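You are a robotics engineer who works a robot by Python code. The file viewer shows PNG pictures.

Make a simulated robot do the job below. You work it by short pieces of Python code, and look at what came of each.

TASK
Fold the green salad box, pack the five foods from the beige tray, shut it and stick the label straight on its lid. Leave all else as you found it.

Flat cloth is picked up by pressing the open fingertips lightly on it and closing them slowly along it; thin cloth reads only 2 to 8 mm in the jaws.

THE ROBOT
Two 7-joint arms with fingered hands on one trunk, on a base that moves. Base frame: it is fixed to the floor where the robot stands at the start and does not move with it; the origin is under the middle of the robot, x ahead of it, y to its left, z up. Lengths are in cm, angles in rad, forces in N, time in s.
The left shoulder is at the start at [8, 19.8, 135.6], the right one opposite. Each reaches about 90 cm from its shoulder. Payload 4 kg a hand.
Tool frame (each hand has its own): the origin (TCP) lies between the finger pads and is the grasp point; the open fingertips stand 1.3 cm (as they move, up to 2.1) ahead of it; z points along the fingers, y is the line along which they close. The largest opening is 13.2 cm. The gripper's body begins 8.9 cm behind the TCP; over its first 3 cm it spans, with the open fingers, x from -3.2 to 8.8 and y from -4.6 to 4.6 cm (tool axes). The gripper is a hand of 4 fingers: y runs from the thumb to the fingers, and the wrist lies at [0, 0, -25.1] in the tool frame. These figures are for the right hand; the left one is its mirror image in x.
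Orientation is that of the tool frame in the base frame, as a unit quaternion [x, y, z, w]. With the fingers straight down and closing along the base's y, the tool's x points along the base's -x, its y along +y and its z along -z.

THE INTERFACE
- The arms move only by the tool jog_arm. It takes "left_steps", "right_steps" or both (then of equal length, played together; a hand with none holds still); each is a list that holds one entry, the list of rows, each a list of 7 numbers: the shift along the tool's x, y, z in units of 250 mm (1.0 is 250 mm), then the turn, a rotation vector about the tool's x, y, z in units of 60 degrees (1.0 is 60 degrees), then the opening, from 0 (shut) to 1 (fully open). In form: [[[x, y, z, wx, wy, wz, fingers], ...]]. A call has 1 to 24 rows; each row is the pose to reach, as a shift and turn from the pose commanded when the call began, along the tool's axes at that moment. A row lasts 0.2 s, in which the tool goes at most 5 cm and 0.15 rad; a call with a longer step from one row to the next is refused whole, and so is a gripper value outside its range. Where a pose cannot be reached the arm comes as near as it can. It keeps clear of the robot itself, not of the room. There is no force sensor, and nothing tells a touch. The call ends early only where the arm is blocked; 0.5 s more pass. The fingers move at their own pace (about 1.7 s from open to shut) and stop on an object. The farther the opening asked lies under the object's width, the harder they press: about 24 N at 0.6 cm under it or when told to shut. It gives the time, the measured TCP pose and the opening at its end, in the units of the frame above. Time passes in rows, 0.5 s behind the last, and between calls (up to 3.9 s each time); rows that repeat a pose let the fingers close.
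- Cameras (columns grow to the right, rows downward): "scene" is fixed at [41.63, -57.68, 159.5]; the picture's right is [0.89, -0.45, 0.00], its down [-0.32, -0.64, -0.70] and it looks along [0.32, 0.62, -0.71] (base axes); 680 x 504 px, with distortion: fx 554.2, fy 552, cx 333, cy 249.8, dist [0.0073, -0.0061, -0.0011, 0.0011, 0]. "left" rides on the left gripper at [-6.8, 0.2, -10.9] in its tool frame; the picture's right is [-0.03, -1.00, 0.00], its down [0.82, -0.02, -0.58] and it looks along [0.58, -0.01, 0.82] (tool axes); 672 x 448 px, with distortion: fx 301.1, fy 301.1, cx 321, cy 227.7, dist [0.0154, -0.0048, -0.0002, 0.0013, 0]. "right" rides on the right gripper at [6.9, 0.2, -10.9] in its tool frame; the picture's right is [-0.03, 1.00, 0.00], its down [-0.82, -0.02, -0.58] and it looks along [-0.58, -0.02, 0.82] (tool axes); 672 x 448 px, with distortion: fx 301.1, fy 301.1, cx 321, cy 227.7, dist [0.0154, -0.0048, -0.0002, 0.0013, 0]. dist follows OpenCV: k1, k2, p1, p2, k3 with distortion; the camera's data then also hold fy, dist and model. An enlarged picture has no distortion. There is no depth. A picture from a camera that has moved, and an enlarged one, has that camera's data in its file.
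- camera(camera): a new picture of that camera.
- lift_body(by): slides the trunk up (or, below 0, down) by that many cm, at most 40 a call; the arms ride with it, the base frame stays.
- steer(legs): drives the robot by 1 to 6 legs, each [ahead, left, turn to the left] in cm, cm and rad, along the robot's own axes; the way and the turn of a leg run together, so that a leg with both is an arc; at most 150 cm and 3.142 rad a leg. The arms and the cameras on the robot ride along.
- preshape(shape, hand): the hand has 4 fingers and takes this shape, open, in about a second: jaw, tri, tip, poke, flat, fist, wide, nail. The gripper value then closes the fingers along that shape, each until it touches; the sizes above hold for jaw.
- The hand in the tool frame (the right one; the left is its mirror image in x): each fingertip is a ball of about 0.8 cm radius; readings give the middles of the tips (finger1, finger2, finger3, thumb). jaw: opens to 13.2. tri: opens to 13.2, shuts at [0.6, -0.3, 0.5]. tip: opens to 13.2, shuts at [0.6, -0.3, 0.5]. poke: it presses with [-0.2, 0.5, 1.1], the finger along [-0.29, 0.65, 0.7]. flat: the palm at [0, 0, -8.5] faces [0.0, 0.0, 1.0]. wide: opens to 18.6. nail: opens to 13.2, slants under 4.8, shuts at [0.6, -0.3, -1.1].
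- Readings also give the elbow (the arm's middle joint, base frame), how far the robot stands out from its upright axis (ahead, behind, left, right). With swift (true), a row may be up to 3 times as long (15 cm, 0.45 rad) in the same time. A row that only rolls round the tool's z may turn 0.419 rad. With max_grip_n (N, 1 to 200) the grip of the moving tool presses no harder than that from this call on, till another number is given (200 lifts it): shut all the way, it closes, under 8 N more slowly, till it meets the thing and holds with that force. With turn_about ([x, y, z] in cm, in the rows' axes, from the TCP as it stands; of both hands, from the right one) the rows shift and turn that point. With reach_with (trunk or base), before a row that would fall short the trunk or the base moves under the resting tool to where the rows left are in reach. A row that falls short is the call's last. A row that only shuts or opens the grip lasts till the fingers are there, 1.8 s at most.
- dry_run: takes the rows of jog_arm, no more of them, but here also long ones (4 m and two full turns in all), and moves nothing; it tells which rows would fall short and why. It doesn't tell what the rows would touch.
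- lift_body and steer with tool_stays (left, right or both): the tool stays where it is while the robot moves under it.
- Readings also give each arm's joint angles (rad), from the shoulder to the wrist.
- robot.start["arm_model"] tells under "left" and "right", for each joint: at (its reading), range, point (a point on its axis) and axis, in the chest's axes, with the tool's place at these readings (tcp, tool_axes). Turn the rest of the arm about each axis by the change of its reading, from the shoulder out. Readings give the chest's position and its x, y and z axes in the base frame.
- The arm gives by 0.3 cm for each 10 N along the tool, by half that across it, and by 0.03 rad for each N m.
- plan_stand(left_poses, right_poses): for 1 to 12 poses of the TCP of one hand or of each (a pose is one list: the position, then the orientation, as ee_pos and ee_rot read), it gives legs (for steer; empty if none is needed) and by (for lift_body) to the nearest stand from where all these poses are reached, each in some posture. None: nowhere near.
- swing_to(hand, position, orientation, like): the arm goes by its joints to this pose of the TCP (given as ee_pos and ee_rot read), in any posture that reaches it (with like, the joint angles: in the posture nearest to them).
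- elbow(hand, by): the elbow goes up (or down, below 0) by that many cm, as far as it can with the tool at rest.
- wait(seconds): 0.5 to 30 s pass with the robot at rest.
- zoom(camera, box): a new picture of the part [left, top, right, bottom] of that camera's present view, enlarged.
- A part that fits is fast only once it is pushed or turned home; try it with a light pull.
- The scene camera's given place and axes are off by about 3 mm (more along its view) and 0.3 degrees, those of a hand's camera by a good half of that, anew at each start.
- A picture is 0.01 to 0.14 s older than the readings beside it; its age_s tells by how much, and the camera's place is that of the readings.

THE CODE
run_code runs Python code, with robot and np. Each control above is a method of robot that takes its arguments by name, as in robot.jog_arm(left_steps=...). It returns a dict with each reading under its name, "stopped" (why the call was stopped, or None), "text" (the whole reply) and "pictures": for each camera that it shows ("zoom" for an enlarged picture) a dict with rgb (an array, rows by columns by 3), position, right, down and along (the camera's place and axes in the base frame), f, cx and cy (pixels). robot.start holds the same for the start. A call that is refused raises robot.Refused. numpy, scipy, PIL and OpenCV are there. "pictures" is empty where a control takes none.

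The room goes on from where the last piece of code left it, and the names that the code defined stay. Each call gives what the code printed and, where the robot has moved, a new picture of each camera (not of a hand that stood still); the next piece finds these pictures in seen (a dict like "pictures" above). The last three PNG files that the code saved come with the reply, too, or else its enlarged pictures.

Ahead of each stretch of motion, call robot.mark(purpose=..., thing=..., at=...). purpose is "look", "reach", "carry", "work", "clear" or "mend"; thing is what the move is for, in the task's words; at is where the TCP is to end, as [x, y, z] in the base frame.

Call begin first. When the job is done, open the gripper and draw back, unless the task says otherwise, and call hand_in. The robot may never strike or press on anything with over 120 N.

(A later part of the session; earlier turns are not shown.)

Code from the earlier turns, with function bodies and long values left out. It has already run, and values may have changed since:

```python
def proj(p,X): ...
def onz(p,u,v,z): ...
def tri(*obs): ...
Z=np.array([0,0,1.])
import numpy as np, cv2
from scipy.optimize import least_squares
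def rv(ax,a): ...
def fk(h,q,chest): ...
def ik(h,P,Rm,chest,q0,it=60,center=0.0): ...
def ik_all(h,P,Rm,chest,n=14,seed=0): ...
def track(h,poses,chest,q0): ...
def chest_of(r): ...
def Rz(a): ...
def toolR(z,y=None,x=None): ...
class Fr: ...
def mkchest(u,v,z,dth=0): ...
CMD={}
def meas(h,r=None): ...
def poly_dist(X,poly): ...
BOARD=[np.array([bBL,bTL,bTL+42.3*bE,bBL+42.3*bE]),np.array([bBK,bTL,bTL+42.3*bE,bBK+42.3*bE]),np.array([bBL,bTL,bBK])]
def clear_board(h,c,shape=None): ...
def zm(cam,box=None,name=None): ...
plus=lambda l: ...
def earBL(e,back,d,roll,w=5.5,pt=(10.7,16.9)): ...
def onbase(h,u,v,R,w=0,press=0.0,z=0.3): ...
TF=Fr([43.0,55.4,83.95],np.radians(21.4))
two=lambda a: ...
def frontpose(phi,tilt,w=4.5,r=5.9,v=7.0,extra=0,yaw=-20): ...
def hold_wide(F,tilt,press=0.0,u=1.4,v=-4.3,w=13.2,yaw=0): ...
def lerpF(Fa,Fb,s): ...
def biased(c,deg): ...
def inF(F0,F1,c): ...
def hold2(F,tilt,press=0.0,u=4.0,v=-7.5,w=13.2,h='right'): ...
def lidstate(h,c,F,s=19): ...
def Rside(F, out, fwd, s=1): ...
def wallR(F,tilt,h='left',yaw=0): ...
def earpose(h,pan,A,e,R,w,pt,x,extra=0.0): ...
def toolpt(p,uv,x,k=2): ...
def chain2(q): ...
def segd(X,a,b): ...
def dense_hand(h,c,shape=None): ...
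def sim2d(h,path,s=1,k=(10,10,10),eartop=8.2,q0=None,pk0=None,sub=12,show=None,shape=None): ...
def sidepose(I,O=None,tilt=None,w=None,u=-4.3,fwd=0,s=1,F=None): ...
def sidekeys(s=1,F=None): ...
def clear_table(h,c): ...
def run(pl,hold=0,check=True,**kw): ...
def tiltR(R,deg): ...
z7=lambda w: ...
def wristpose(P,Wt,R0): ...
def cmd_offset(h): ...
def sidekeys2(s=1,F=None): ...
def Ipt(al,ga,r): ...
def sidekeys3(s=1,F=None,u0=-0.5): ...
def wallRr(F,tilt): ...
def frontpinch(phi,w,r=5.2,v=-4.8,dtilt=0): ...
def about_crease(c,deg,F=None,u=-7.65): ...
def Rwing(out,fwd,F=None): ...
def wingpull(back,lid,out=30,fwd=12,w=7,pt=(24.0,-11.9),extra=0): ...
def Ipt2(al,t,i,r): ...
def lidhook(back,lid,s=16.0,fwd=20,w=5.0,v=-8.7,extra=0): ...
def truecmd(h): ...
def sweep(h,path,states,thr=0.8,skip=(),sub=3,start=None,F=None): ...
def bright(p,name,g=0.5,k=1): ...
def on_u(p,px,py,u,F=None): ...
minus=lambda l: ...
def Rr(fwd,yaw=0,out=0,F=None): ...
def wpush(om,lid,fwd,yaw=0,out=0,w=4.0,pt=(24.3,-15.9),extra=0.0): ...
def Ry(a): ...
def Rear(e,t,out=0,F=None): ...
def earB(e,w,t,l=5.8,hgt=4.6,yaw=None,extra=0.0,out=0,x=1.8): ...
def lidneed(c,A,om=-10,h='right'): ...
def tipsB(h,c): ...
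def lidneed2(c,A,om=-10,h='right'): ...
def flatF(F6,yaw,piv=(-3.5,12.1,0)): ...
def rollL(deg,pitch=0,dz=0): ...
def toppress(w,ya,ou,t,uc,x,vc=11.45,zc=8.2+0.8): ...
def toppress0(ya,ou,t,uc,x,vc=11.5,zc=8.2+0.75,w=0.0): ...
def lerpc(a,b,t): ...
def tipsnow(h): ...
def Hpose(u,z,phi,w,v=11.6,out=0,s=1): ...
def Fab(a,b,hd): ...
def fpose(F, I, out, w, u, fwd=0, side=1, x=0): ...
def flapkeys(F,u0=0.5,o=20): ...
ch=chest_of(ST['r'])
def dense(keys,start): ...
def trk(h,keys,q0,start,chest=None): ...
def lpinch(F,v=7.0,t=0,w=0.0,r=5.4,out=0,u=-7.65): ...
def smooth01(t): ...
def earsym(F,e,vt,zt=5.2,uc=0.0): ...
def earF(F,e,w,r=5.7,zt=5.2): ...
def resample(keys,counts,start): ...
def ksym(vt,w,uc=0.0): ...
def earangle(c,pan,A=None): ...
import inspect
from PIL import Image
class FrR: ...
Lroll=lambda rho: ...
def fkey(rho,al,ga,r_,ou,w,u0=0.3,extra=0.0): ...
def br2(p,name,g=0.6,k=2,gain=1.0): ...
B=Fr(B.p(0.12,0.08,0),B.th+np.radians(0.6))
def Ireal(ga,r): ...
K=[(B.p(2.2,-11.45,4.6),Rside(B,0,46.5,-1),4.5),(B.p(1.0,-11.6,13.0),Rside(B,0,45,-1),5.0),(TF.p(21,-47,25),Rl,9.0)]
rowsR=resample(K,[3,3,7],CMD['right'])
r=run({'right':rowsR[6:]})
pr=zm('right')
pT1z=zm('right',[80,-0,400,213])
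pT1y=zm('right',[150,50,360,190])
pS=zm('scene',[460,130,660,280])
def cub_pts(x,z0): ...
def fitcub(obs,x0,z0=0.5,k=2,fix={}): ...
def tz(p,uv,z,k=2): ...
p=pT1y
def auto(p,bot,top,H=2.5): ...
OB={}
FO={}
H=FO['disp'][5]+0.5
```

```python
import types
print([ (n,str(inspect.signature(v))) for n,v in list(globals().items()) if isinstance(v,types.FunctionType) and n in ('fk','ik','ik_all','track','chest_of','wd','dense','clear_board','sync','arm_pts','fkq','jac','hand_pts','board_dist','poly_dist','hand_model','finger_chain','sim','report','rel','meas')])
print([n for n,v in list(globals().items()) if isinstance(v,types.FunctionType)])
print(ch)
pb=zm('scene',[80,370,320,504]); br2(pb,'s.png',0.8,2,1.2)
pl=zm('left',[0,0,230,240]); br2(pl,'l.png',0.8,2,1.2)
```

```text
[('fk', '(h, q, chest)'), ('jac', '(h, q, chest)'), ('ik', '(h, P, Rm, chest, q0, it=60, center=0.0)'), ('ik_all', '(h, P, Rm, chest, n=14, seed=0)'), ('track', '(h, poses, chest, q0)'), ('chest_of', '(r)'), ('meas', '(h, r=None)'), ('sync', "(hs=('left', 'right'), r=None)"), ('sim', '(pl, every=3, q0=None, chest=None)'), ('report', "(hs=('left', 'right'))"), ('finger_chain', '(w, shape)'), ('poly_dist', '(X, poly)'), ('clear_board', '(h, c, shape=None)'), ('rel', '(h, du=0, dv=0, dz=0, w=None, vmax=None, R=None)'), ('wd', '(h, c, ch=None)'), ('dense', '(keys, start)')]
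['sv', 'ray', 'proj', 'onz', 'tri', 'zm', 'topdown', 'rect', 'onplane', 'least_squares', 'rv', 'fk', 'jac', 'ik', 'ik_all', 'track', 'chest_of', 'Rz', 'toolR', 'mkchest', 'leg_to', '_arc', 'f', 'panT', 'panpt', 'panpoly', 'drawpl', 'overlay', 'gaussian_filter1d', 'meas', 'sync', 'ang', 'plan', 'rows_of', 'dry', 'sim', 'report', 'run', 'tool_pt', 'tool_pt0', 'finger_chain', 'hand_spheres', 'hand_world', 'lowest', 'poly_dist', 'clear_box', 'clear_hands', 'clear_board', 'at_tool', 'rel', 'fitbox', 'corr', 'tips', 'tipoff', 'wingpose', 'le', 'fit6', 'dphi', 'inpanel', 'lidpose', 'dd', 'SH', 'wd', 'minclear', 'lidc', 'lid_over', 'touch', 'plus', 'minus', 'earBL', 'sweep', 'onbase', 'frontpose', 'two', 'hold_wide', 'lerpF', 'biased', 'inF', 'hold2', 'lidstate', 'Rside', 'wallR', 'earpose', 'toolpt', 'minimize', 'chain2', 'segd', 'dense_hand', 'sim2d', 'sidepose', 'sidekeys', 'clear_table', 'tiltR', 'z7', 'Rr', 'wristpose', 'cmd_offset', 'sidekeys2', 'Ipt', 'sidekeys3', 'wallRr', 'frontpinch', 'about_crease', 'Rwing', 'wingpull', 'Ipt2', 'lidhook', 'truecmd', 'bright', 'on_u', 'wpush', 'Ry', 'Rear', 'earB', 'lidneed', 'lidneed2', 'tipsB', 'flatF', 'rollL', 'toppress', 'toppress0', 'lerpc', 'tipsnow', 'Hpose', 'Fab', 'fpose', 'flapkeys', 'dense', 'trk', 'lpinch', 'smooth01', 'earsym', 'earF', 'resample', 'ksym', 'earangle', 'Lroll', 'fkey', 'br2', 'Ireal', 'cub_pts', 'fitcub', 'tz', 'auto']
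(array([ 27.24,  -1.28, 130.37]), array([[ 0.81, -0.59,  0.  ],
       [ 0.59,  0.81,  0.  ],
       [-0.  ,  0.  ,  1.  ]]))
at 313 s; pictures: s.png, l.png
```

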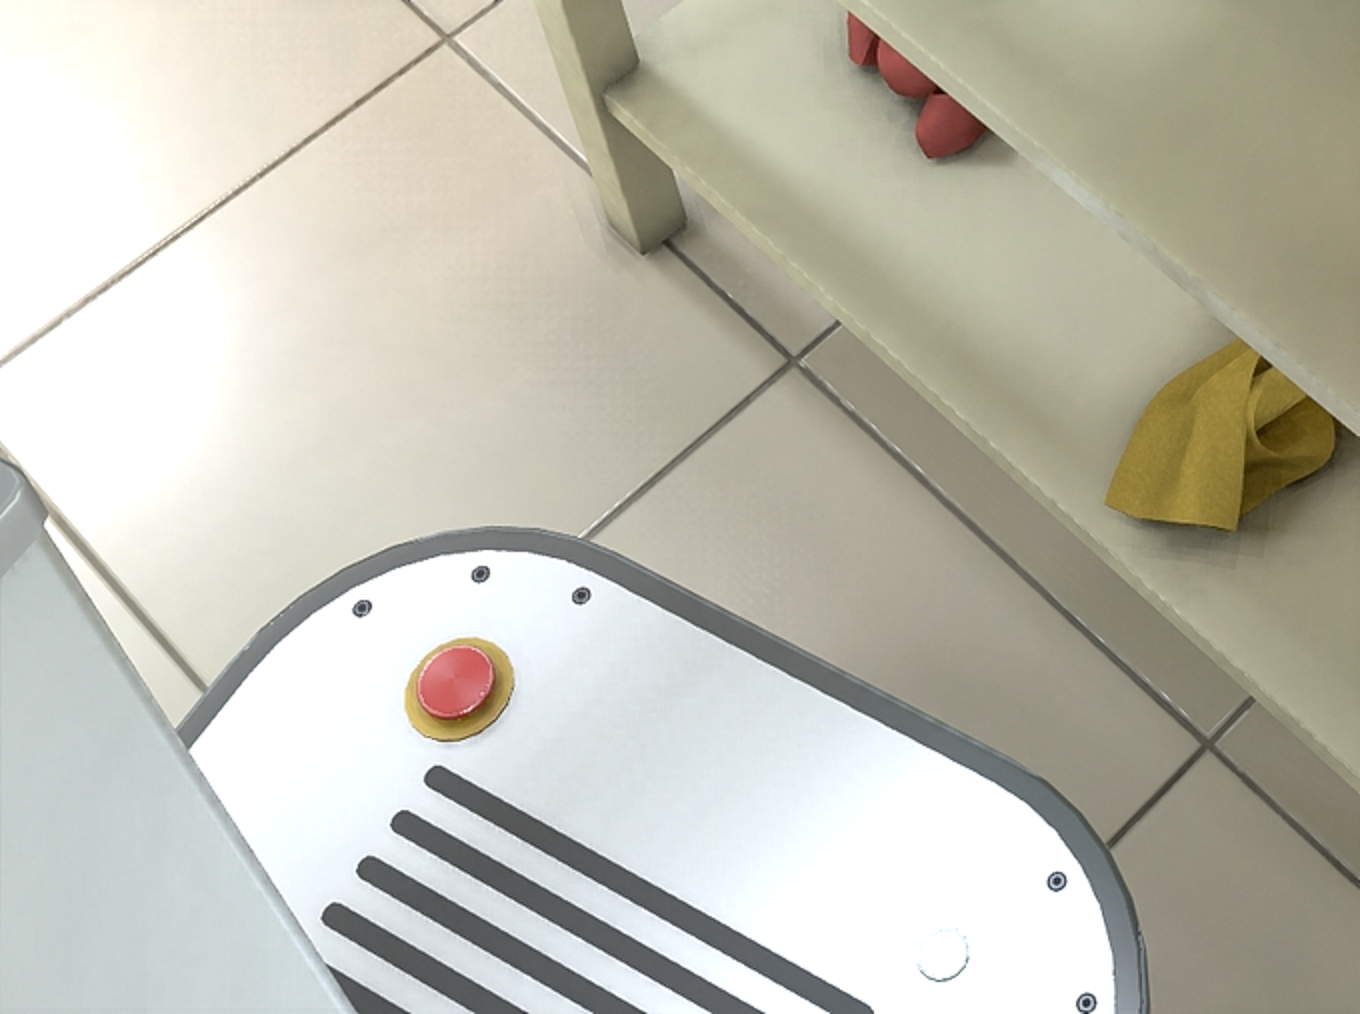

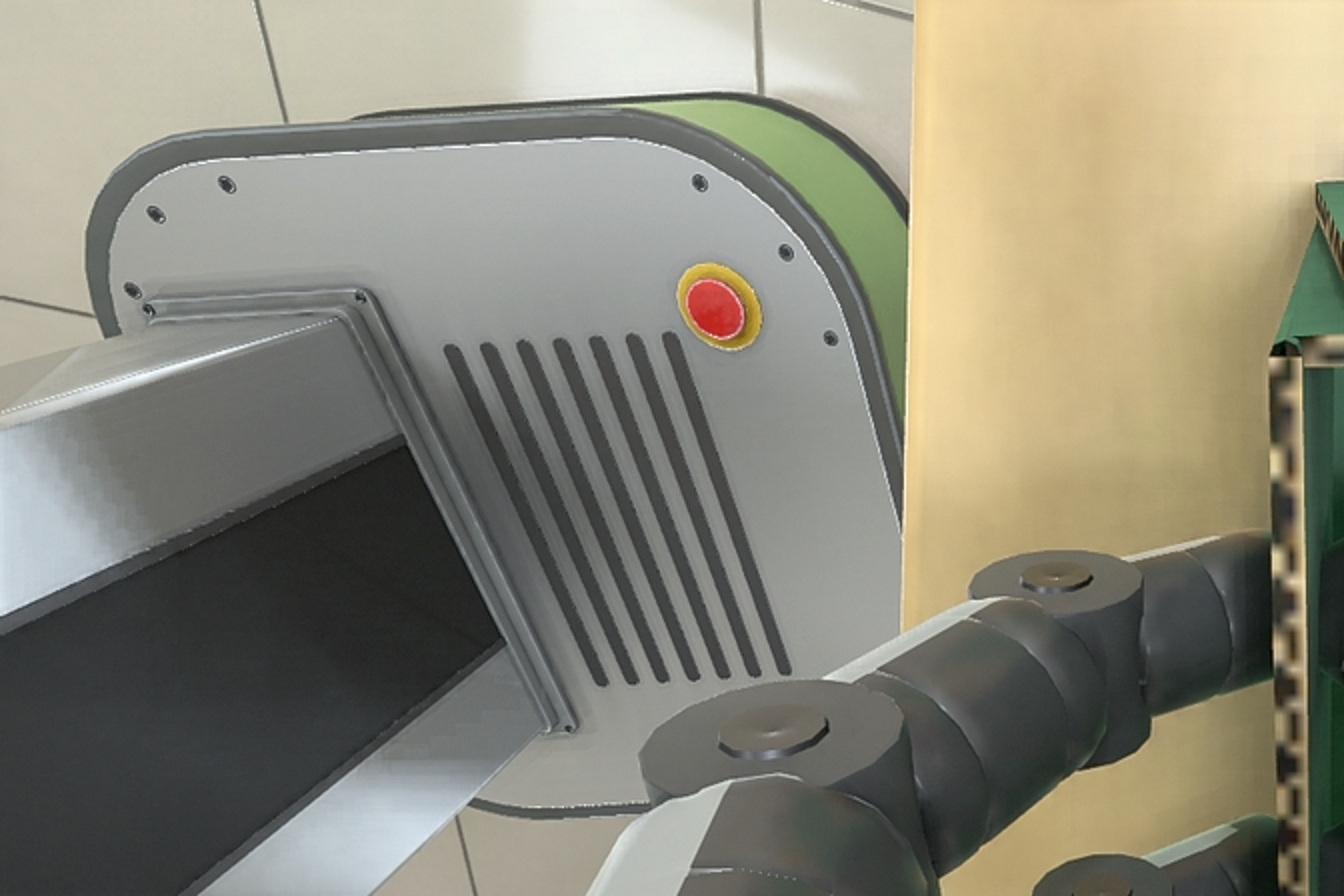

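```python
print('leg foot',TF.inv(onz(pb,643/2,253/2,0)), TF.inv(onz(pb,686/2,228/2,0)),TF.inv(onz(pb,608/2,222/2,0)))
q=np.array(r['right_joint angles']); chn=chest_of(r)
o=fk('right',q,chn); print(type(o),[np.shape(x) for x in o])
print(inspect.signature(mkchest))
o2=ik('right',*meas('right'),chn,q); print(o2)
print(ik_all('right',*meas('right'),chn)[:3])
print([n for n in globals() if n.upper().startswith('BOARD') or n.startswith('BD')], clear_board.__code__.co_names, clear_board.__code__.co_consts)
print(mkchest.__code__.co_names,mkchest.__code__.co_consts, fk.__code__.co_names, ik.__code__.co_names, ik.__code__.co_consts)
```

```text
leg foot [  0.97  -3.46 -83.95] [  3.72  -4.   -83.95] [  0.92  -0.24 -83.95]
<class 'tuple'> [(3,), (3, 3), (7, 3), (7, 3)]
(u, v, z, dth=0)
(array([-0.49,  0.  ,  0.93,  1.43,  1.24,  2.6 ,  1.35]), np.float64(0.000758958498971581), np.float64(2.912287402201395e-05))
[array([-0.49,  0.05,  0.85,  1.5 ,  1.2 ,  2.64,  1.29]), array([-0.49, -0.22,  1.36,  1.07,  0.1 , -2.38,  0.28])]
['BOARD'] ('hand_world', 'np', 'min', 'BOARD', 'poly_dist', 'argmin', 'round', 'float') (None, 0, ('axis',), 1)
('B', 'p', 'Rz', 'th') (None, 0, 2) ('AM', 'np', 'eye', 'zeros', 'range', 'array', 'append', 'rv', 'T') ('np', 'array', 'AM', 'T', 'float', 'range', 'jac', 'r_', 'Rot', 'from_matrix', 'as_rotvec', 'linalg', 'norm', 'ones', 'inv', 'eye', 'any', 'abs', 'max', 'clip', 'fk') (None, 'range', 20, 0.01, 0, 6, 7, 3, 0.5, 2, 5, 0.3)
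at 313 s; pictures: none, as the robot has not moved
```

```python
for b_ in BOARD: print(np.round(TF.inv(np.array(b_)),1).tolist())
print('foot',np.round(tz(pT1z,(490,102),0.4),1),np.round(tz(pT1z,(375,0),0.4),1),np.round(tz(pT1z,(240,312),0.4),1),np.round(tz(pT1z,(287,223),0.4),1),np.round(tz(pT1z,(0,62),0.4),1))
def arm_sph(h,q,chest):
    P,R,pts,ax=fk(h,q,chest); X=[];Rr_=[];L=[]
    def seg(a,b,r0,r1,n,l):
        for t in np.linspace(0,1,n): X.append(a+(b-a)*t);Rr_.append(r0+(r1-r0)*t);L.append(l)
    seg(pts[1],pts[2],8,7.5,4,'up1'); seg(pts[2],pts[3],7.5,6.8,4,'up2'); seg(pts[3],pts[4],6.8,5.8,3,'elb'); seg(pts[4],pts[5],5.5,5.0,7,'fore'); seg(pts[5],P-R[:,2]*14,5.0,4.2,4,'wr')
    return np.array(X),np.array(Rr_),L
def arm_board(h,q,chest):
    X,rr,L=arm_sph(h,q,chest); d=np.min([poly_dist(X,b_) for b_ in BOARD],0)-rr; i=d.argmin(); return round(float(d[i]),1),L[i]
def chestT(a,b,thd,z): 
    P=TF.p(a,b,0); return (np.array([P[0],P[1],z]),Rz(TF.th+np.radians(thd)))
def gR(yawT,pitch=0,roll=0):
    # hand down; x (camera side for the right hand) points along table heading yawT; pitch>0: wrist leans to +x side; roll>0: wrist leans to +y side
    x=TF.R@np.array([np.cos(np.radians(yawT)),np.sin(np.radians(yawT)),0]); R=toolR([0,0,-1],x=x)
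    return R@rv([0,1,0],-np.radians(pitch))@rv([1,0,0],np.radians(roll))
R_=gR(180,10); print(TF.R.T@R_); R_=gR(180,0,10); print(TF.R.T@R_)
```

```text
[[8.1, -66.9, 0.0], [23.2, -66.9, 26.3], [23.2, -109.2, 26.3], [8.1, -109.2, 0.0]]
[[29.6, -66.9, 0.0], [23.2, -66.9, 26.3], [23.2, -109.2, 26.3], [29.6, -109.2, 0.0]]
[[8.1, -66.9, 0.0], [23.2, -66.9, 26.3], [29.6, -66.9, 0.0]]
foot [ 26.6 -66.5   0.4] [ 23.4 -66.1   0.4] [ 26.6 -79.9   0.4] [ 25.6 -74.9   0.4] [ 18.9 -75.    0.4]
[[-0.98  0.    0.17]
 [ 0.    1.   -0.  ]
 [-0.17  0.   -0.98]]
[[-1.    0.   -0.  ]
 [ 0.    0.98 -0.17]
 [ 0.   -0.17 -0.98]]
at 313 s; pictures: none, as the robot has not moved
```

```python
import time
def Tp(a,b,z,yaw,pitch=0,roll=0,w=8): return (TF.p(a,b,z),gR(yaw,pitch,roll),w)
bT=np.degrees(B.th-TF.th); print(bT, TF.inv(B.o))
def Bp(u,v,z,yaw,pitch=0,roll=0,w=8): return (B.p(u,v,z),gR(bT+yaw,pitch,roll),w)
G={'kale':Tp(38.7,-84.9,2.05,179.7,6),'carrot':Tp(48.2,-66.45,2.05,199,6),'tub':Tp(51.5,-92,2.6,270,0,-8),'tubB':Tp(51.5,-92,2.6,90,0,8),'tom':Tp(35.1,-74.6,2,182.3,4),
   'boxK':Bp(0.2,-0.7,2.0,270),'boxC':Bp(0.2,7,2.0,270),'boxCup':Bp(0.2,7,13,270),'boxT':Bp(0.2,-0.3,4.0,180)}
for n in('tub','tubB'): print(n,np.round(TF.R.T@G[n][1][:,2],2))
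def best(h,c,chest,seeds):
    out=None
    for q0 in seeds:
        q,e,er=ik(h,c[0],c[1],chest,np.array(q0,float))
        if e<0.1 and er<0.01:
            d=arm_board(h,q,chest)
            if out is None or d[0]>out[1][0]: out=(q,d)
    return out
t0=time.time()
for st_ in [(-32,-60,45,135),(-32,-70,60,135),(-31,-72,75,135),(-31,-72,75,141),(-31,-65,75,135),(-31,-72,75,128)]:
    c_=chestT(*st_); S=c_[0]+c_[1]@np.array([7.84,-19.85,0]); print(st_,'shoulder',np.round(TF.inv(S),1))
    for n,c in G.items():
        W=c[0]-25.1*c[1][:,2]; d=c_[1].T@(W-S); j1=-np.arctan2(d[1],d[0])
        o=best('right',c,c_,[[j1,q2,q3,q4,2.6,2.0,j7] for (q2,q3,q4) in[(0.8,-0.3,0.6),(0.3,0.5,1.0)] for j7 in(-1.5,0.5,2)])
        print('   ',n,'wd %.1f'%np.linalg.norm(d),None if o is None else (np.round(o[0],2),o[1]))
print(time.time()-t0)
```

```text
10.700000000000003 [ 14.87 -23.27   0.  ]
tub [-0.14  0.   -0.99]
tubB [-0.14  0.   -0.99]
(-32, -60, 45, 135) shoulder [-12.4 -68.5  51. ]
    kale wd 56.6 (array([ 1.11,  0.63, -0.16,  1.32,  2.47,  2.08,  0.55]), (-4.9, 'fore'))
    carrot wd 62.9 (array([0.77, 0.79, 0.22, 0.47, 2.68, 1.65, 0.76]), (-2.6, 'elb'))
    tub wd 75.2 None
    tubB wd 75.2 None
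    tom wd 52.1 (array([0.92, 0.2 , 0.4 , 1.23, 2.38, 2.2 , 0.62]), (-5.0, 'fore'))
    boxK wd 57.6 (array([-0.23,  0.36,  0.6 ,  0.68,  2.47,  2.01,  0.16]), (21.0, 'up2'))
    boxC wd 63.1 (array([-0.32,  0.8 ,  0.25,  0.41,  2.6 ,  1.75,  0.38]), (25.6, 'up2'))
    boxCup wd 59.8 (array([-0.32,  1.01, -0.28,  1.15,  2.22,  2.41,  0.  ]), (25.7, 'up2'))
    boxT wd 57.1 (array([-0.24,  0.4 ,  0.51,  0.81,  2.4 ,  2.13,  1.67]), (20.9, 'up2'))
(-32, -70, 60, 135) shoulder [-10.9 -73.1  51. ]
    kale wd 54.1 (array([1.29, 0.29, 0.35, 1.15, 2.45, 2.09, 0.62]), (-4.6, 'fore'))
    carrot wd 61.8 (array([0.95, 0.68, 0.3 , 0.55, 2.64, 1.72, 0.81]), (-3.4, 'elb'))
    tub wd 72.5 None
    tubB wd 72.5 None
    tom wd 50.4 (array([1.08, 0.13, 0.42, 1.31, 2.35, 2.24, 0.7 ]), (-4.9, 'fore'))
    boxK wd 60.6 (array([-0.04,  0.57,  0.44,  0.55,  2.53,  1.9 ,  0.29]), (20.2, 'up2'))
    boxC wd 66.4 None
    boxCup wd 63.2 (array([-0.11,  1.19, -0.27,  0.78,  2.42,  2.11,  0.25]), (25.5, 'up2'))
    boxT wd 60.2 (array([-0.04,  0.6 ,  0.37,  0.67,  2.47,  2.01,  1.8 ]), (20.1, 'up2'))
(-31, -72, 75, 135) shoulder [ -9.8 -69.6  51. ]
    kale wd 54.0 (array([1.63, 0.29, 0.36, 1.15, 2.46, 2.09, 0.55]), (-4.9, 'fore'))
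    carrot wd 60.5 (array([1.27, 0.58, 0.38, 0.62, 2.61, 1.79, 0.72]), (-3.9, 'elb'))
    tub wd 72.5 None
    tubB wd 72.5 None
    tom wd 49.6 (array([1.43, 0.09, 0.44, 1.33, 2.34, 2.25, 0.61]), (-5.0, 'fore'))
    boxK wd 57.3 (array([0.24, 0.34, 0.61, 0.7 , 2.47, 2.02, 0.21]), (19.4, 'up2'))
    boxC wd 62.9 (array([ 0.16,  0.97, -0.25,  0.82,  2.54,  1.87,  0.37]), (23.9, 'up2'))
    boxCup wd 59.6 (array([ 0.16,  1.  , -0.26,  1.15,  2.21,  2.42,  0.04]), (24.1, 'up2'))
    boxT wd 56.8 (array([0.23, 0.38, 0.52, 0.83, 2.4 , 2.15, 1.71]), (19.4, 'up2'))
(-31, -72, 75, 141) shoulder [ -9.8 -69.6  57. ]
    kale wd 56.9 (array([1.63, 0.25, 0.47, 0.86, 2.62, 1.78, 0.7 ]), (-4.7, 'fore'))
    carrot wd 63.2 (array([1.27, 0.72, 0.16, 0.49, 2.73, 1.51, 0.83]), (-0.6, 'elb'))
    tub wd 74.7 None
    tubB wd 74.7 None
    tom wd 52.8 (array([1.43, 0.2 , 0.16, 1.35, 2.48, 2.02, 0.74]), (-5.0, 'fore'))
    boxK wd 60.0 (array([0.24, 0.43, 0.41, 0.64, 2.58, 1.79, 0.32]), (21.5, 'up2'))
    boxC wd 65.4 None
    boxCup wd 61.2 (array([ 0.16,  0.98, -0.28,  1.02,  2.4 ,  2.13,  0.23]), (26.2, 'up2'))
    boxT wd 59.3 (array([0.23, 0.45, 0.36, 0.76, 2.53, 1.91, 1.85]), (21.4, 'up2'))
(-31, -65, 75, 135) shoulder [ -9.8 -62.6  51. ]
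    kale wd 56.4 (array([1.76, 0.31, 0.57, 0.81, 2.55, 1.94, 0.49]), (-5.0, 'fore'))
    carrot wd 60.7 (array([1.39, 0.59, 0.38, 0.61, 2.63, 1.78, 0.6 ]), (-3.4, 'elb'))
    tub wd 75.0 None
    tubB wd 75.0 None
    tom wd 50.8 (array([1.58, 0.14, 0.43, 1.27, 2.37, 2.23, 0.47]), (-5.2, 'fore'))
    boxK wd 51.9 (array([0.31, 0.03, 0.81, 0.9 , 2.39, 2.16, 0.06]), (20.4, 'up2'))
    boxC wd 57.1 (array([0.21, 0.33, 0.61, 0.71, 2.46, 2.03, 0.23]), (23.6, 'up2'))
    boxCup wd 53.5 (array([0.21, 0.28, 0.95, 0.64, 2.25, 2.38, 0.02]), (24.2, 'up2'))
    boxT wd 51.3 (array([0.31, 0.09, 0.7 , 1.04, 2.3 , 2.3 , 1.54]), (20.3, 'up2'))
(-31, -72, 75, 128) shoulder [ -9.8 -69.6  44. ]
    kale wd 51.3 (array([1.63, 0.2 , 0.68, 1.05, 2.32, 2.32, 0.41]), (-4.9, 'fore'))
    carrot wd 58.1 (array([1.27, 0.52, 0.57, 0.67, 2.49, 2.04, 0.6 ]), (-4.9, 'elb'))
    tub wd 70.5 None
    tubB wd 70.5 None
    tom wd 46.7 (array([ 1.43, -0.02,  0.82,  1.19,  2.19,  2.48,  0.45]), (-5.1, 'fore'))
    boxK wd 54.7 (array([0.24, 0.29, 0.82, 0.68, 2.33, 2.26, 0.07]), (17.2, 'up2'))
    boxC wd 60.6 (array([ 0.16,  0.98, -0.28,  1.08,  2.35,  2.23,  0.17]), (21.1, 'up2'))
    boxCup wd 58.5 (array([ 0.16,  0.76,  0.46,  0.74,  2.09,  2.59, -0.09]), (20.9, 'up2'))
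    boxT wd 54.4 (array([0.23, 0.35, 0.7 , 0.83, 2.22, 2.41, 1.54]), (17.1, 'up2'))
14.664489984512329
at 313 s; pictures: none, as the robot has not moved
```

```python
def arm_sph(h,q,chest):
    P,R,pts,ax=fk(h,q,chest); X=[];Rr_=[];L=[]
    def seg(a,b,r0,r1,n,l):
        for t in np.linspace(0,1,n): X.append(a+(b-a)*t);Rr_.append(r0+(r1-r0)*t);L.append(l)
    seg(pts[1],pts[2],8,7.5,4,'up1'); seg(pts[2],pts[3],7.5,6.5,4,'up2'); seg(pts[3],pts[4],6.5,5.2,4,'elb'); seg(pts[4],pts[5],4.6,4.4,12,'fore'); seg(pts[5],P-R[:,2]*14,4.5,4.2,4,'wr')
    return np.array(X),np.array(Rr_),L
def leanR(yaw,az,lean):
    # hand down with camera side at table heading yaw; the wrist leans toward table heading az
    d=TF.R@np.array([np.cos(np.radians(az)),np.sin(np.radians(az)),0]); return rv(np.cross(Z,d),np.radians(lean))@gR(yaw)
def Tl(a,b,z,yaw,az=0,lean=0,w=8): return (TF.p(a,b,z),leanR(yaw,az,lean),w)
def simarm(h,keys,q0,start,chest,show=True,every=None):
    out=[];q=q0;prev=start
    for k in keys:
        d=dense([k],prev); tr=track(h,[(c[0],c[1]) for c in d],chest,q); q=tr[-1][0]; prev=k
        cl=min([arm_board(h,t[0],chest) for t in tr[::2]+tr[-1:]]); hb=min([clear_board(h,c) for c in d[::2]+d[-1:]])
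        S=chest[0]+chest[1]@np.array([7.84,-19.85 if h=='right' else 19.85,0]); D=np.linalg.norm(k[0]-25.1*k[1][:,2]-S)
        if show: print('  ',np.round(TF.inv(k[0]),1),'D %.1f'%D,np.round(q,2),'err %.2f %.3f'%(max(t[1] for t in tr),max(t[2] for t in tr)),'arm-board min',cl,'end',arm_board(h,q,chest)[0],'hand',hb)
        out.append(q)
    return out
def move_under(h,c,q,chs):
    for c_ in chs: q,e,er=ik(h,c[0],c[1],c_,q)
    return q,e,er
qr=np.array(r['right_joint angles'])
cur=(-35.4,-47,14.9,131.3); print(TF.inv(chest_of(r)[0]),np.degrees(0.634-TF.th))
for st_ in [(-33,-70,70,143),(-33,-73,70,143)]:
    chs=[chestT(*(np.array(cur)+(np.array(st_)-np.array(cur))*t)) for t in np.linspace(0,1,15)]
    q1,e,er=move_under('right',CMD['right'],qr,chs); c_=chs[-1]
    print(st_,'shoulder',np.round(TF.inv(c_[0]+c_[1]@np.array([7.84,-19.85,0])),1),np.round(q1,2),e)
    for ln in (4,8):
        keys=[Tl(36,-58,24,170,0,0,11),Tl(39,-72,19,178,0,ln,12),Tl(38.7,-84.9,10,179.7,0,ln,12),Tl(38.7,-84.9,2.05,179.7,0,ln,12)]
        simarm('right',keys,q1,CMD['right'],c_)
```

```text
[-35.34 -46.91  47.34] 14.925524211294194
(-33, -70, 70, 143) shoulder [-11.7 -69.4  59. ] [ 0.16 -0.19  0.76  1.53  1.14  2.66  1.69] 0.0002979986324754987
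   [ 36. -58.  24.] D 50.0 [0.99 0.18 1.   0.84 2.   2.7  0.83] err 0.00 0.000 arm-board min (10.4, 'elb') end 10.4 hand (7.2, 'mid-')
   [ 39. -72.  19.] D 54.6 [1.27 0.31 0.88 0.63 2.21 2.42 0.63] err 0.00 0.000 arm-board min (7.7, 'elb') end 7.7 hand (7.7, 'cam')
   [ 38.7 -84.9  10. ] D 59.4 [1.51 0.48 0.53 0.58 2.44 2.03 0.61] err 0.00 0.000 arm-board min (3.6, 'elb') end 3.6 hand (5.5, 'cam')
   [ 38.7 -84.9   2. ] D 63.1 [1.51 0.68 0.17 0.5  2.61 1.69 0.78] err 0.00 0.000 arm-board min (0.2, 'fore') end 0.2 hand (3.7, 'cam')
   [ 36. -58.  24.] D 50.0 [0.99 0.18 1.   0.84 2.   2.7  0.83] err 0.00 0.000 arm-board min (10.4, 'elb') end 10.4 hand (7.2, 'mid-')
   [ 39. -72.  19.] D 56.3 [1.27 0.4  0.84 0.52 2.19 2.45 0.61] err 0.00 0.000 arm-board min (8.4, 'elb') end 8.4 hand (8.2, 'cam')
   [ 38.7 -84.9  10. ] D 61.0 [1.5  0.6  0.43 0.5  2.41 2.05 0.6 ] err 0.00 0.000 arm-board min (4.2, 'elb') end 4.2 hand (6.4, 'cam')
   [ 38.7 -84.9   2. ] D 64.6 [ 1.5   0.96 -0.11  0.35  2.62  1.6   0.83] err 0.00 0.000 arm-board min (2.8, 'elb') end 2.8 hand (4.5, 'cam')
(-33, -73, 70, 143) shoulder [-11.7 -72.4  59. ] [ 0.12 -0.1   0.74  1.43  1.12  2.69  1.71] 0.0002956128673751958
   [ 36. -58.  24.] D 50.8 [0.93 0.23 0.95 0.84 2.   2.69 0.9 ] err 0.00 0.000 arm-board min (10.1, 'elb') end 10.1 hand (7.2, 'mid-')
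   [ 39. -72.  19.] D 54.5 [1.21 0.31 0.87 0.64 2.21 2.43 0.68] err 0.00 0.000 arm-board min (7.6, 'elb') end 7.6 hand (7.7, 'cam')
   [ 38.7 -84.9  10. ] D 58.7 [1.46 0.43 0.57 0.61 2.43 2.06 0.64] err 0.00 0.000 arm-board min (3.3, 'elb') end 3.3 hand (5.5, 'cam')
   [ 38.7 -84.9   2. ] D 62.4 [1.46 0.6  0.23 0.54 2.59 1.73 0.81] err 0.00 0.000 arm-board min (-0.3, 'fore') end -0.3 hand (3.7, 'cam')
   [ 36. -58.  24.] D 50.8 [0.93 0.23 0.95 0.84 2.   2.69 0.9 ] err 0.00 0.000 arm-board min (10.1, 'elb') end 10.1 hand (7.2, 'mid-')
   [ 39. -72.  19.] D 56.3 [1.21 0.4  0.84 0.54 2.19 2.46 0.66] err 0.00 0.000 arm-board min (8.3, 'elb') end 8.3 hand (8.2, 'cam')
   [ 38.7 -84.9  10. ] D 60.3 [1.45 0.54 0.49 0.53 2.4  2.09 0.64] err 0.00 0.000 arm-board min (3.8, 'elb') end 3.8 hand (6.4, 'cam')
   [ 38.7 -84.9   2. ] D 64.0 [1.45 0.8  0.05 0.43 2.59 1.71 0.83] err 0.00 0.000 arm-board min (1.2, 'elb') end 1.2 hand (4.5, 'cam')
at 313 s; pictures: none, as the robot has not moved
```

```python
import cv2
pz=zm('right',[90,230,180,290]); br2(pz,'r.png',1.3,2,1.0)
pc=zm('scene',[410,120,470,165]); br2(pc,'s2.png',1.0,2,1.0)
ps=zm('scene',[20,0,400,330]); im=cv2.resize(ps['rgb'],None,fx=2,fy=2,interpolation=cv2.INTER_CUBIC).copy()
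X,rr,L=arm_sph('right',np.array(r['right_joint angles']),chest_of(r))
for x,r_ in zip(X,rr):
    uv=proj(ps,x)[0]; d=(x-ps['position'])@ps['along']; cv2.circle(im,(int(uv[0]*2),int(uv[1]*2)),int(2*ps['f']*r_/d),(255,0,0),1)
Image.fromarray(im).save('s.png')
```

```text
at 313 s; pictures: r.png, s2.png, s.png
```

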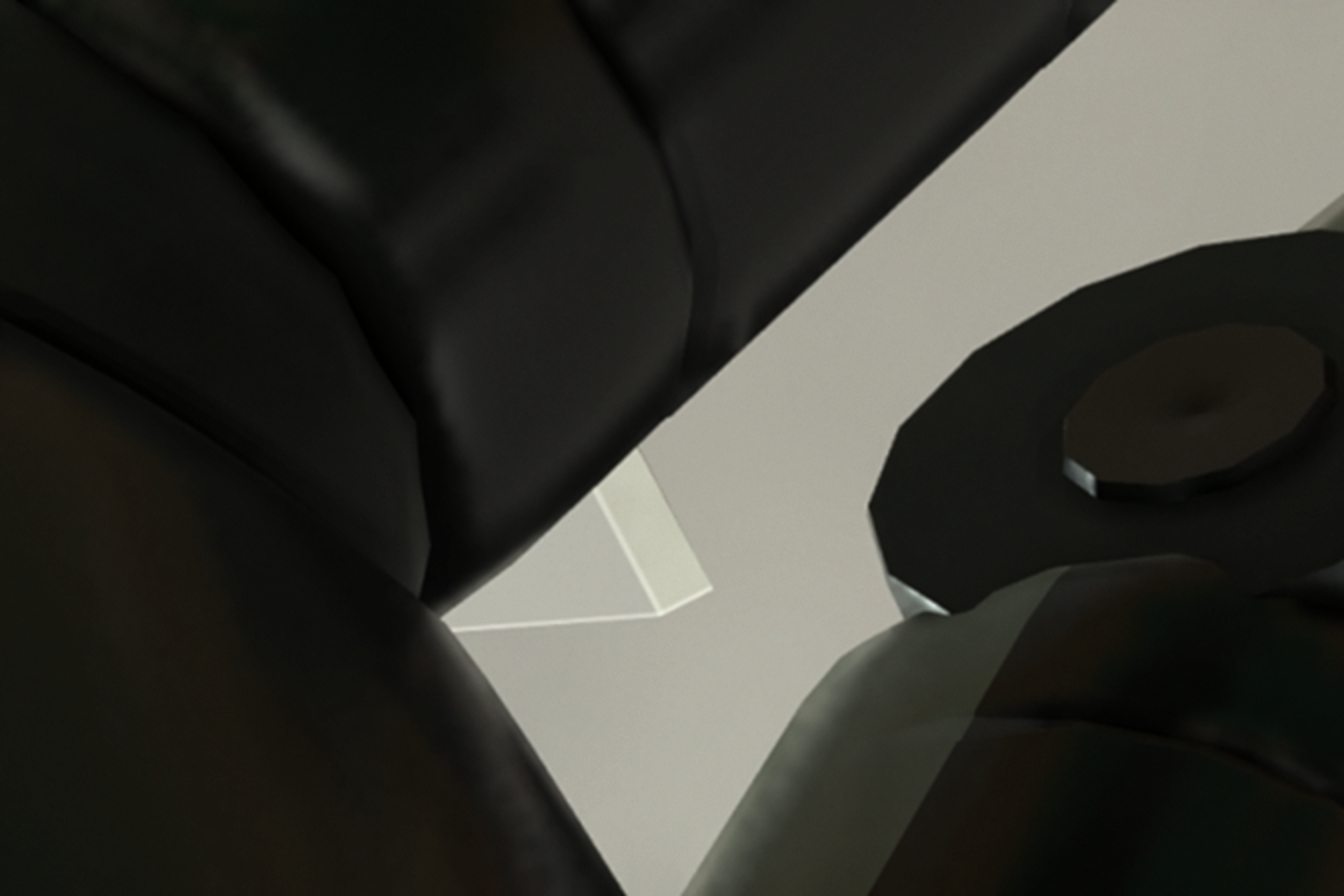

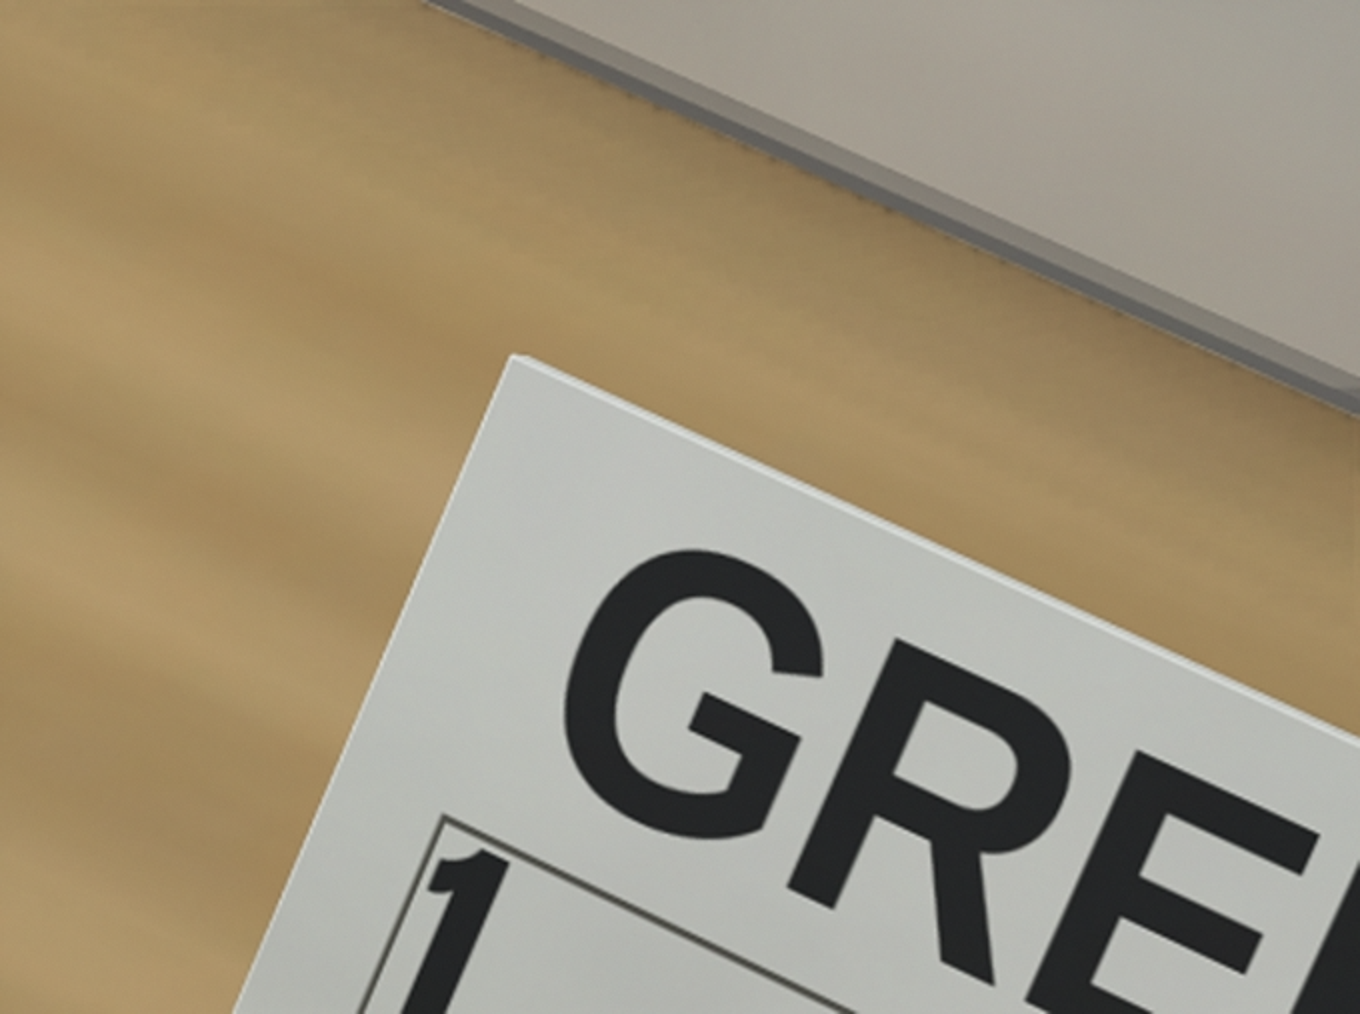

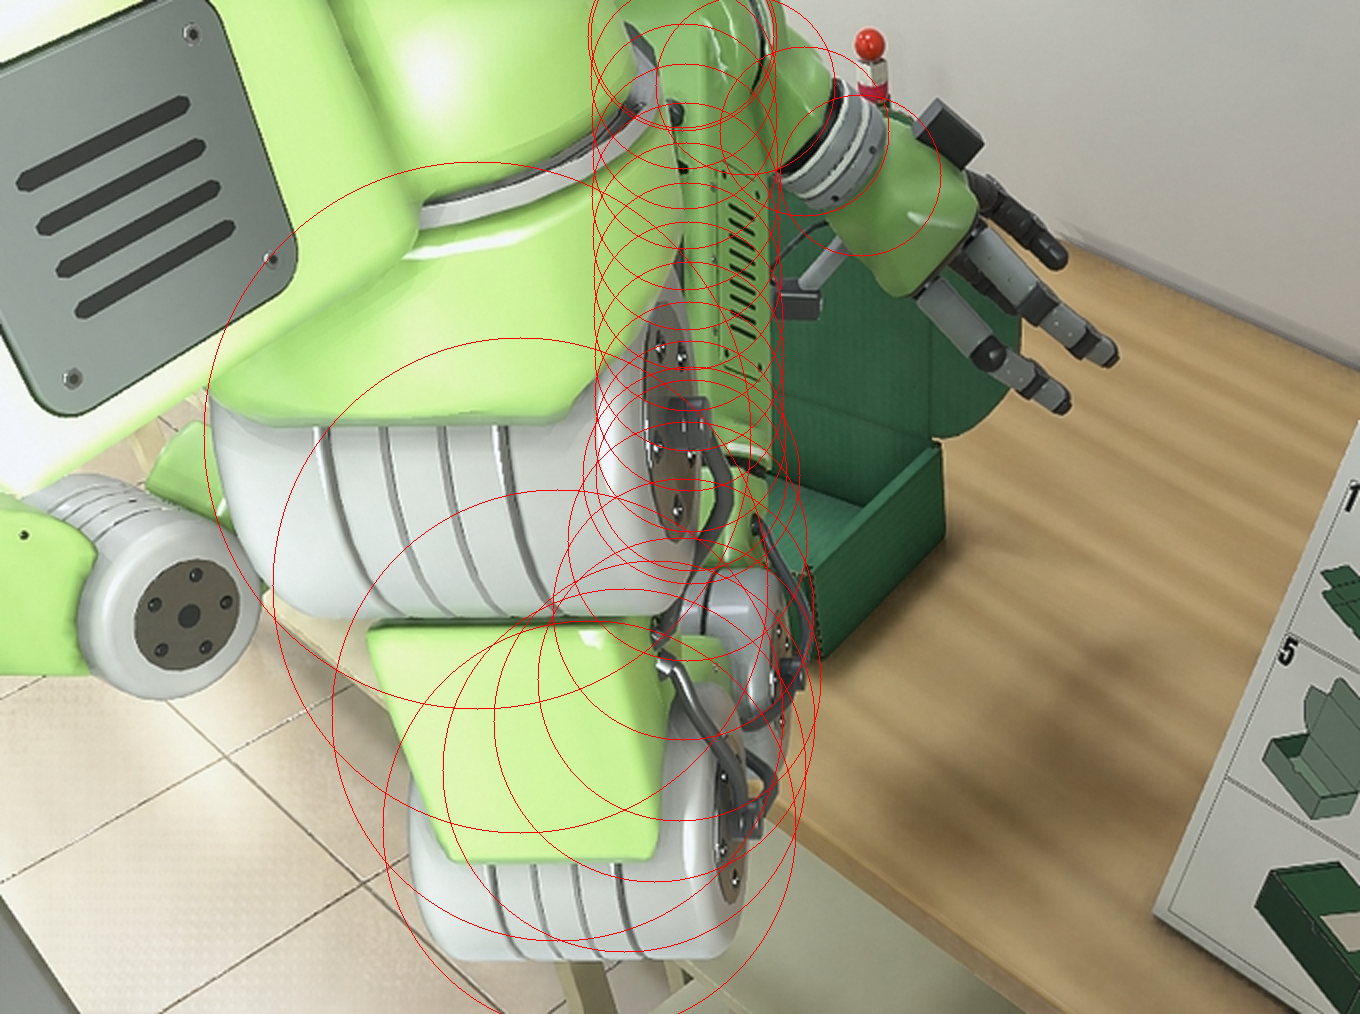

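```python
h2=lambda uv:(np.array(uv)+.5)/2-.5
X,e=tri((pc,*h2((513,356))),(pz,*h2((660,613)))); print(np.round(TF.inv(X),2),e)
for st_ in [(-33,-73,72,143),(-32.5,-75,75,143),(-32.5,-75,75,141)]:
    chs=[chestT(*(np.array(cur)+(np.array(st_)-np.array(cur))*t)) for t in np.linspace(0,1,15)]
    q1,e,er=move_under('right',CMD['right'],qr,chs); c_=chs[-1]
    print(st_,'shoulder',np.round(TF.inv(c_[0]+c_[1]@np.array([7.84,-19.85,0])),1),np.round(q1,2),e)
    for ln in (9,11,13):
        keys=[Tl(36,-58,24,170,0,0,11),Tl(39,-72,19,178,0,ln,12),Tl(38.7,-84.9,10,179.7,0,ln,12)]
        qs=simarm('right',keys,q1,CMD['right'],c_,show=False)
        print(' lean',ln,end=''); simarm('right',[Tl(38.7,-84.9,2.1,179.7,0,ln,12)],qs[-1],keys[-1],c_)
    for zc in (st_[3],137,133):
        c2=chestT(*st_[:3],zc)
        for ln in (10,15,20,25):
            c=Tl(51.5,-92,2.7,270,165,ln,8); S=c2[0]+c2[1]@np.array([7.84,-19.85,0]); D=np.linalg.norm(c[0]-25.1*c[1][:,2]-S)
            if 62<D<64.7:
                o=best('right',c,c2,[[1.5,0.7,0.2,0.4,2.6,1.6,-0.7]]); print('   tub chest',zc,'lean',ln,'D %.1f'%D,None if o is None else (np.round(o[0],2),o[1]))
```

```text
[ 22.64 -67.05  26.66] [0.04155583373527927, 0.04155583373526708]
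(-33, -73, 72, 143) shoulder [-11.7 -71.7  59. ] [ 0.17 -0.12  0.75  1.46  1.12  2.68  1.7 ] 0.00032561452123241146
 lean 9   [ 38.7 -84.9   2.1] D 64.5 [ 1.5   0.92 -0.07  0.37  2.61  1.65  0.85] err 0.00 0.000 arm-board min (2.4, 'elb') end 2.4 hand (4.8, 'cam')
 lean 11   [ 38.7 -84.9   2.1] D 65.3 [ 1.49  1.15 -0.27  0.23  2.65  1.52  0.92] err 0.55 0.011 arm-board min (3.5, 'elb') end 5.1 hand (5.2, 'cam')
 lean 13   [ 38.7 -84.9   2.1] D 66.1 [ 1.49  0.96 -0.12  0.38  2.58  1.68  0.85] err 0.63 0.038 arm-board min (2.7, 'elb') end 2.7 hand (5.7, 'cam')
   tub chest 137 lean 20 D 63.7 (array([ 1.58,  0.85,  0.11,  0.44,  2.82,  1.23, -0.67]), (-1.5, 'elb'))
   tub chest 137 lean 25 D 62.2 (array([ 1.58,  0.66,  0.25,  0.55,  2.84,  1.2 , -0.66]), (-3.3, 'fore'))
   tub chest 133 lean 15 D 63.8 (array([ 1.57,  0.94,  0.13,  0.38,  2.76,  1.4 , -0.72]), (-1.2, 'elb'))
   tub chest 133 lean 20 D 62.1 (array([ 1.58,  0.73,  0.3 ,  0.51,  2.76,  1.41, -0.72]), (-4.5, 'elb'))
(-32.5, -75, 75, 143) shoulder [-11.3 -72.6  59. ] [ 0.2  -0.1   0.75  1.43  1.1   2.7   1.7 ] 0.00038522757113420897
 lean 9   [ 38.7 -84.9   2.1] D 64.0 [1.53 0.8  0.05 0.43 2.58 1.72 0.83] err 0.00 0.000 arm-board min (1.3, 'elb') end 1.3 hand (4.8, 'cam')
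 lean 11   [ 38.7 -84.9   2.1] D 64.8 [ 1.53  1.05 -0.21  0.33  2.62  1.61  0.89] err 0.04 0.002 arm-board min (3.1, 'elb') end 3.6 hand (5.2, 'cam')
 lean 13   [ 38.7 -84.9   2.1] D 65.6 [ 1.53  0.89 -0.11  0.51  2.53  1.81  0.81] err 0.97 0.020 arm-board min (1.4, 'elb') end 1.4 hand (5.7, 'cam')
   tub chest 143 lean 25 D 64.6 None
   tub chest 137 lean 20 D 63.1 (array([ 1.62,  0.77,  0.19,  0.48,  2.8 ,  1.27, -0.67]), (-2.3, 'elb'))
   tub chest 133 lean 15 D 63.2 (array([ 1.61,  0.86,  0.21,  0.42,  2.73,  1.45, -0.73]), (-1.9, 'elb'))
(-32.5, -75, 75, 141) shoulder [-11.3 -72.6  57. ] [ 0.2  -0.12  0.84  1.4   1.03  2.77  1.61] 0.0004367523622394836
 lean 9   [ 38.7 -84.9   2.1] D 63.0 [1.53 0.69 0.21 0.46 2.52 1.84 0.77] err 0.00 0.000 arm-board min (-0.4, 'elb') end -0.4 hand (4.8, 'cam')
 lean 11   [ 38.7 -84.9   2.1] D 63.8 [1.53 0.81 0.1  0.42 2.52 1.82 0.79] err 0.00 0.000 arm-board min (0.4, 'elb') end 0.4 hand (5.2, 'cam')
 lean 13   [ 38.7 -84.9   2.1] D 64.6 [ 1.53  1.01 -0.12  0.34  2.55  1.74  0.83] err 0.00 0.000 arm-board min (2.3, 'elb') end 2.3 hand (5.7, 'cam')
   tub chest 141 lean 25 D 63.6 None
   tub chest 137 lean 20 D 63.1 (array([ 1.62,  0.77,  0.19,  0.48,  2.8 ,  1.27, -0.67]), (-2.3, 'elb'))
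   tub chest 133 lean 15 D 63.2 (array([ 1.61,  0.86,  0.21,  0.42,  2.73,  1.45, -0.73]), (-1.9, 'elb'))
at 313 s; pictures: none, as the robot has not moved
```

```python
pw=zm('scene',[500,340,680,504]); br2(pw,'s.png',0.7,2,1.2)
pl=zm('left',[0,170,240,420]); br2(pl,'l.png',0.8,2,1.1); 
pl0=zm('left'); im=cv2.resize(pl0['rgb'],None,fx=2,fy=2,interpolation=cv2.INTER_CUBIC).copy()
for a in range(-70,1,10):
    for b in range(-110,-59,10):
        uv=proj(pl0,TF.p(a,b,-83.95))[0]; cv2.circle(im,(int(uv[0]*2),int(uv[1]*2)),3,(255,0,0) if b==-110 else (0,0,255),-1)
        if b==-110: cv2.putText(im,str(a),(int(uv[0]*2),int(uv[1]*2)+18),0,0.4,(255,0,0))
Image.fromarray(im).save('l2.png')
print(TF.inv(pw['position']))
```

```text
[ -42.42 -104.34   75.8 ]
at 313 s; pictures: s.png, l.png, l2.png
```

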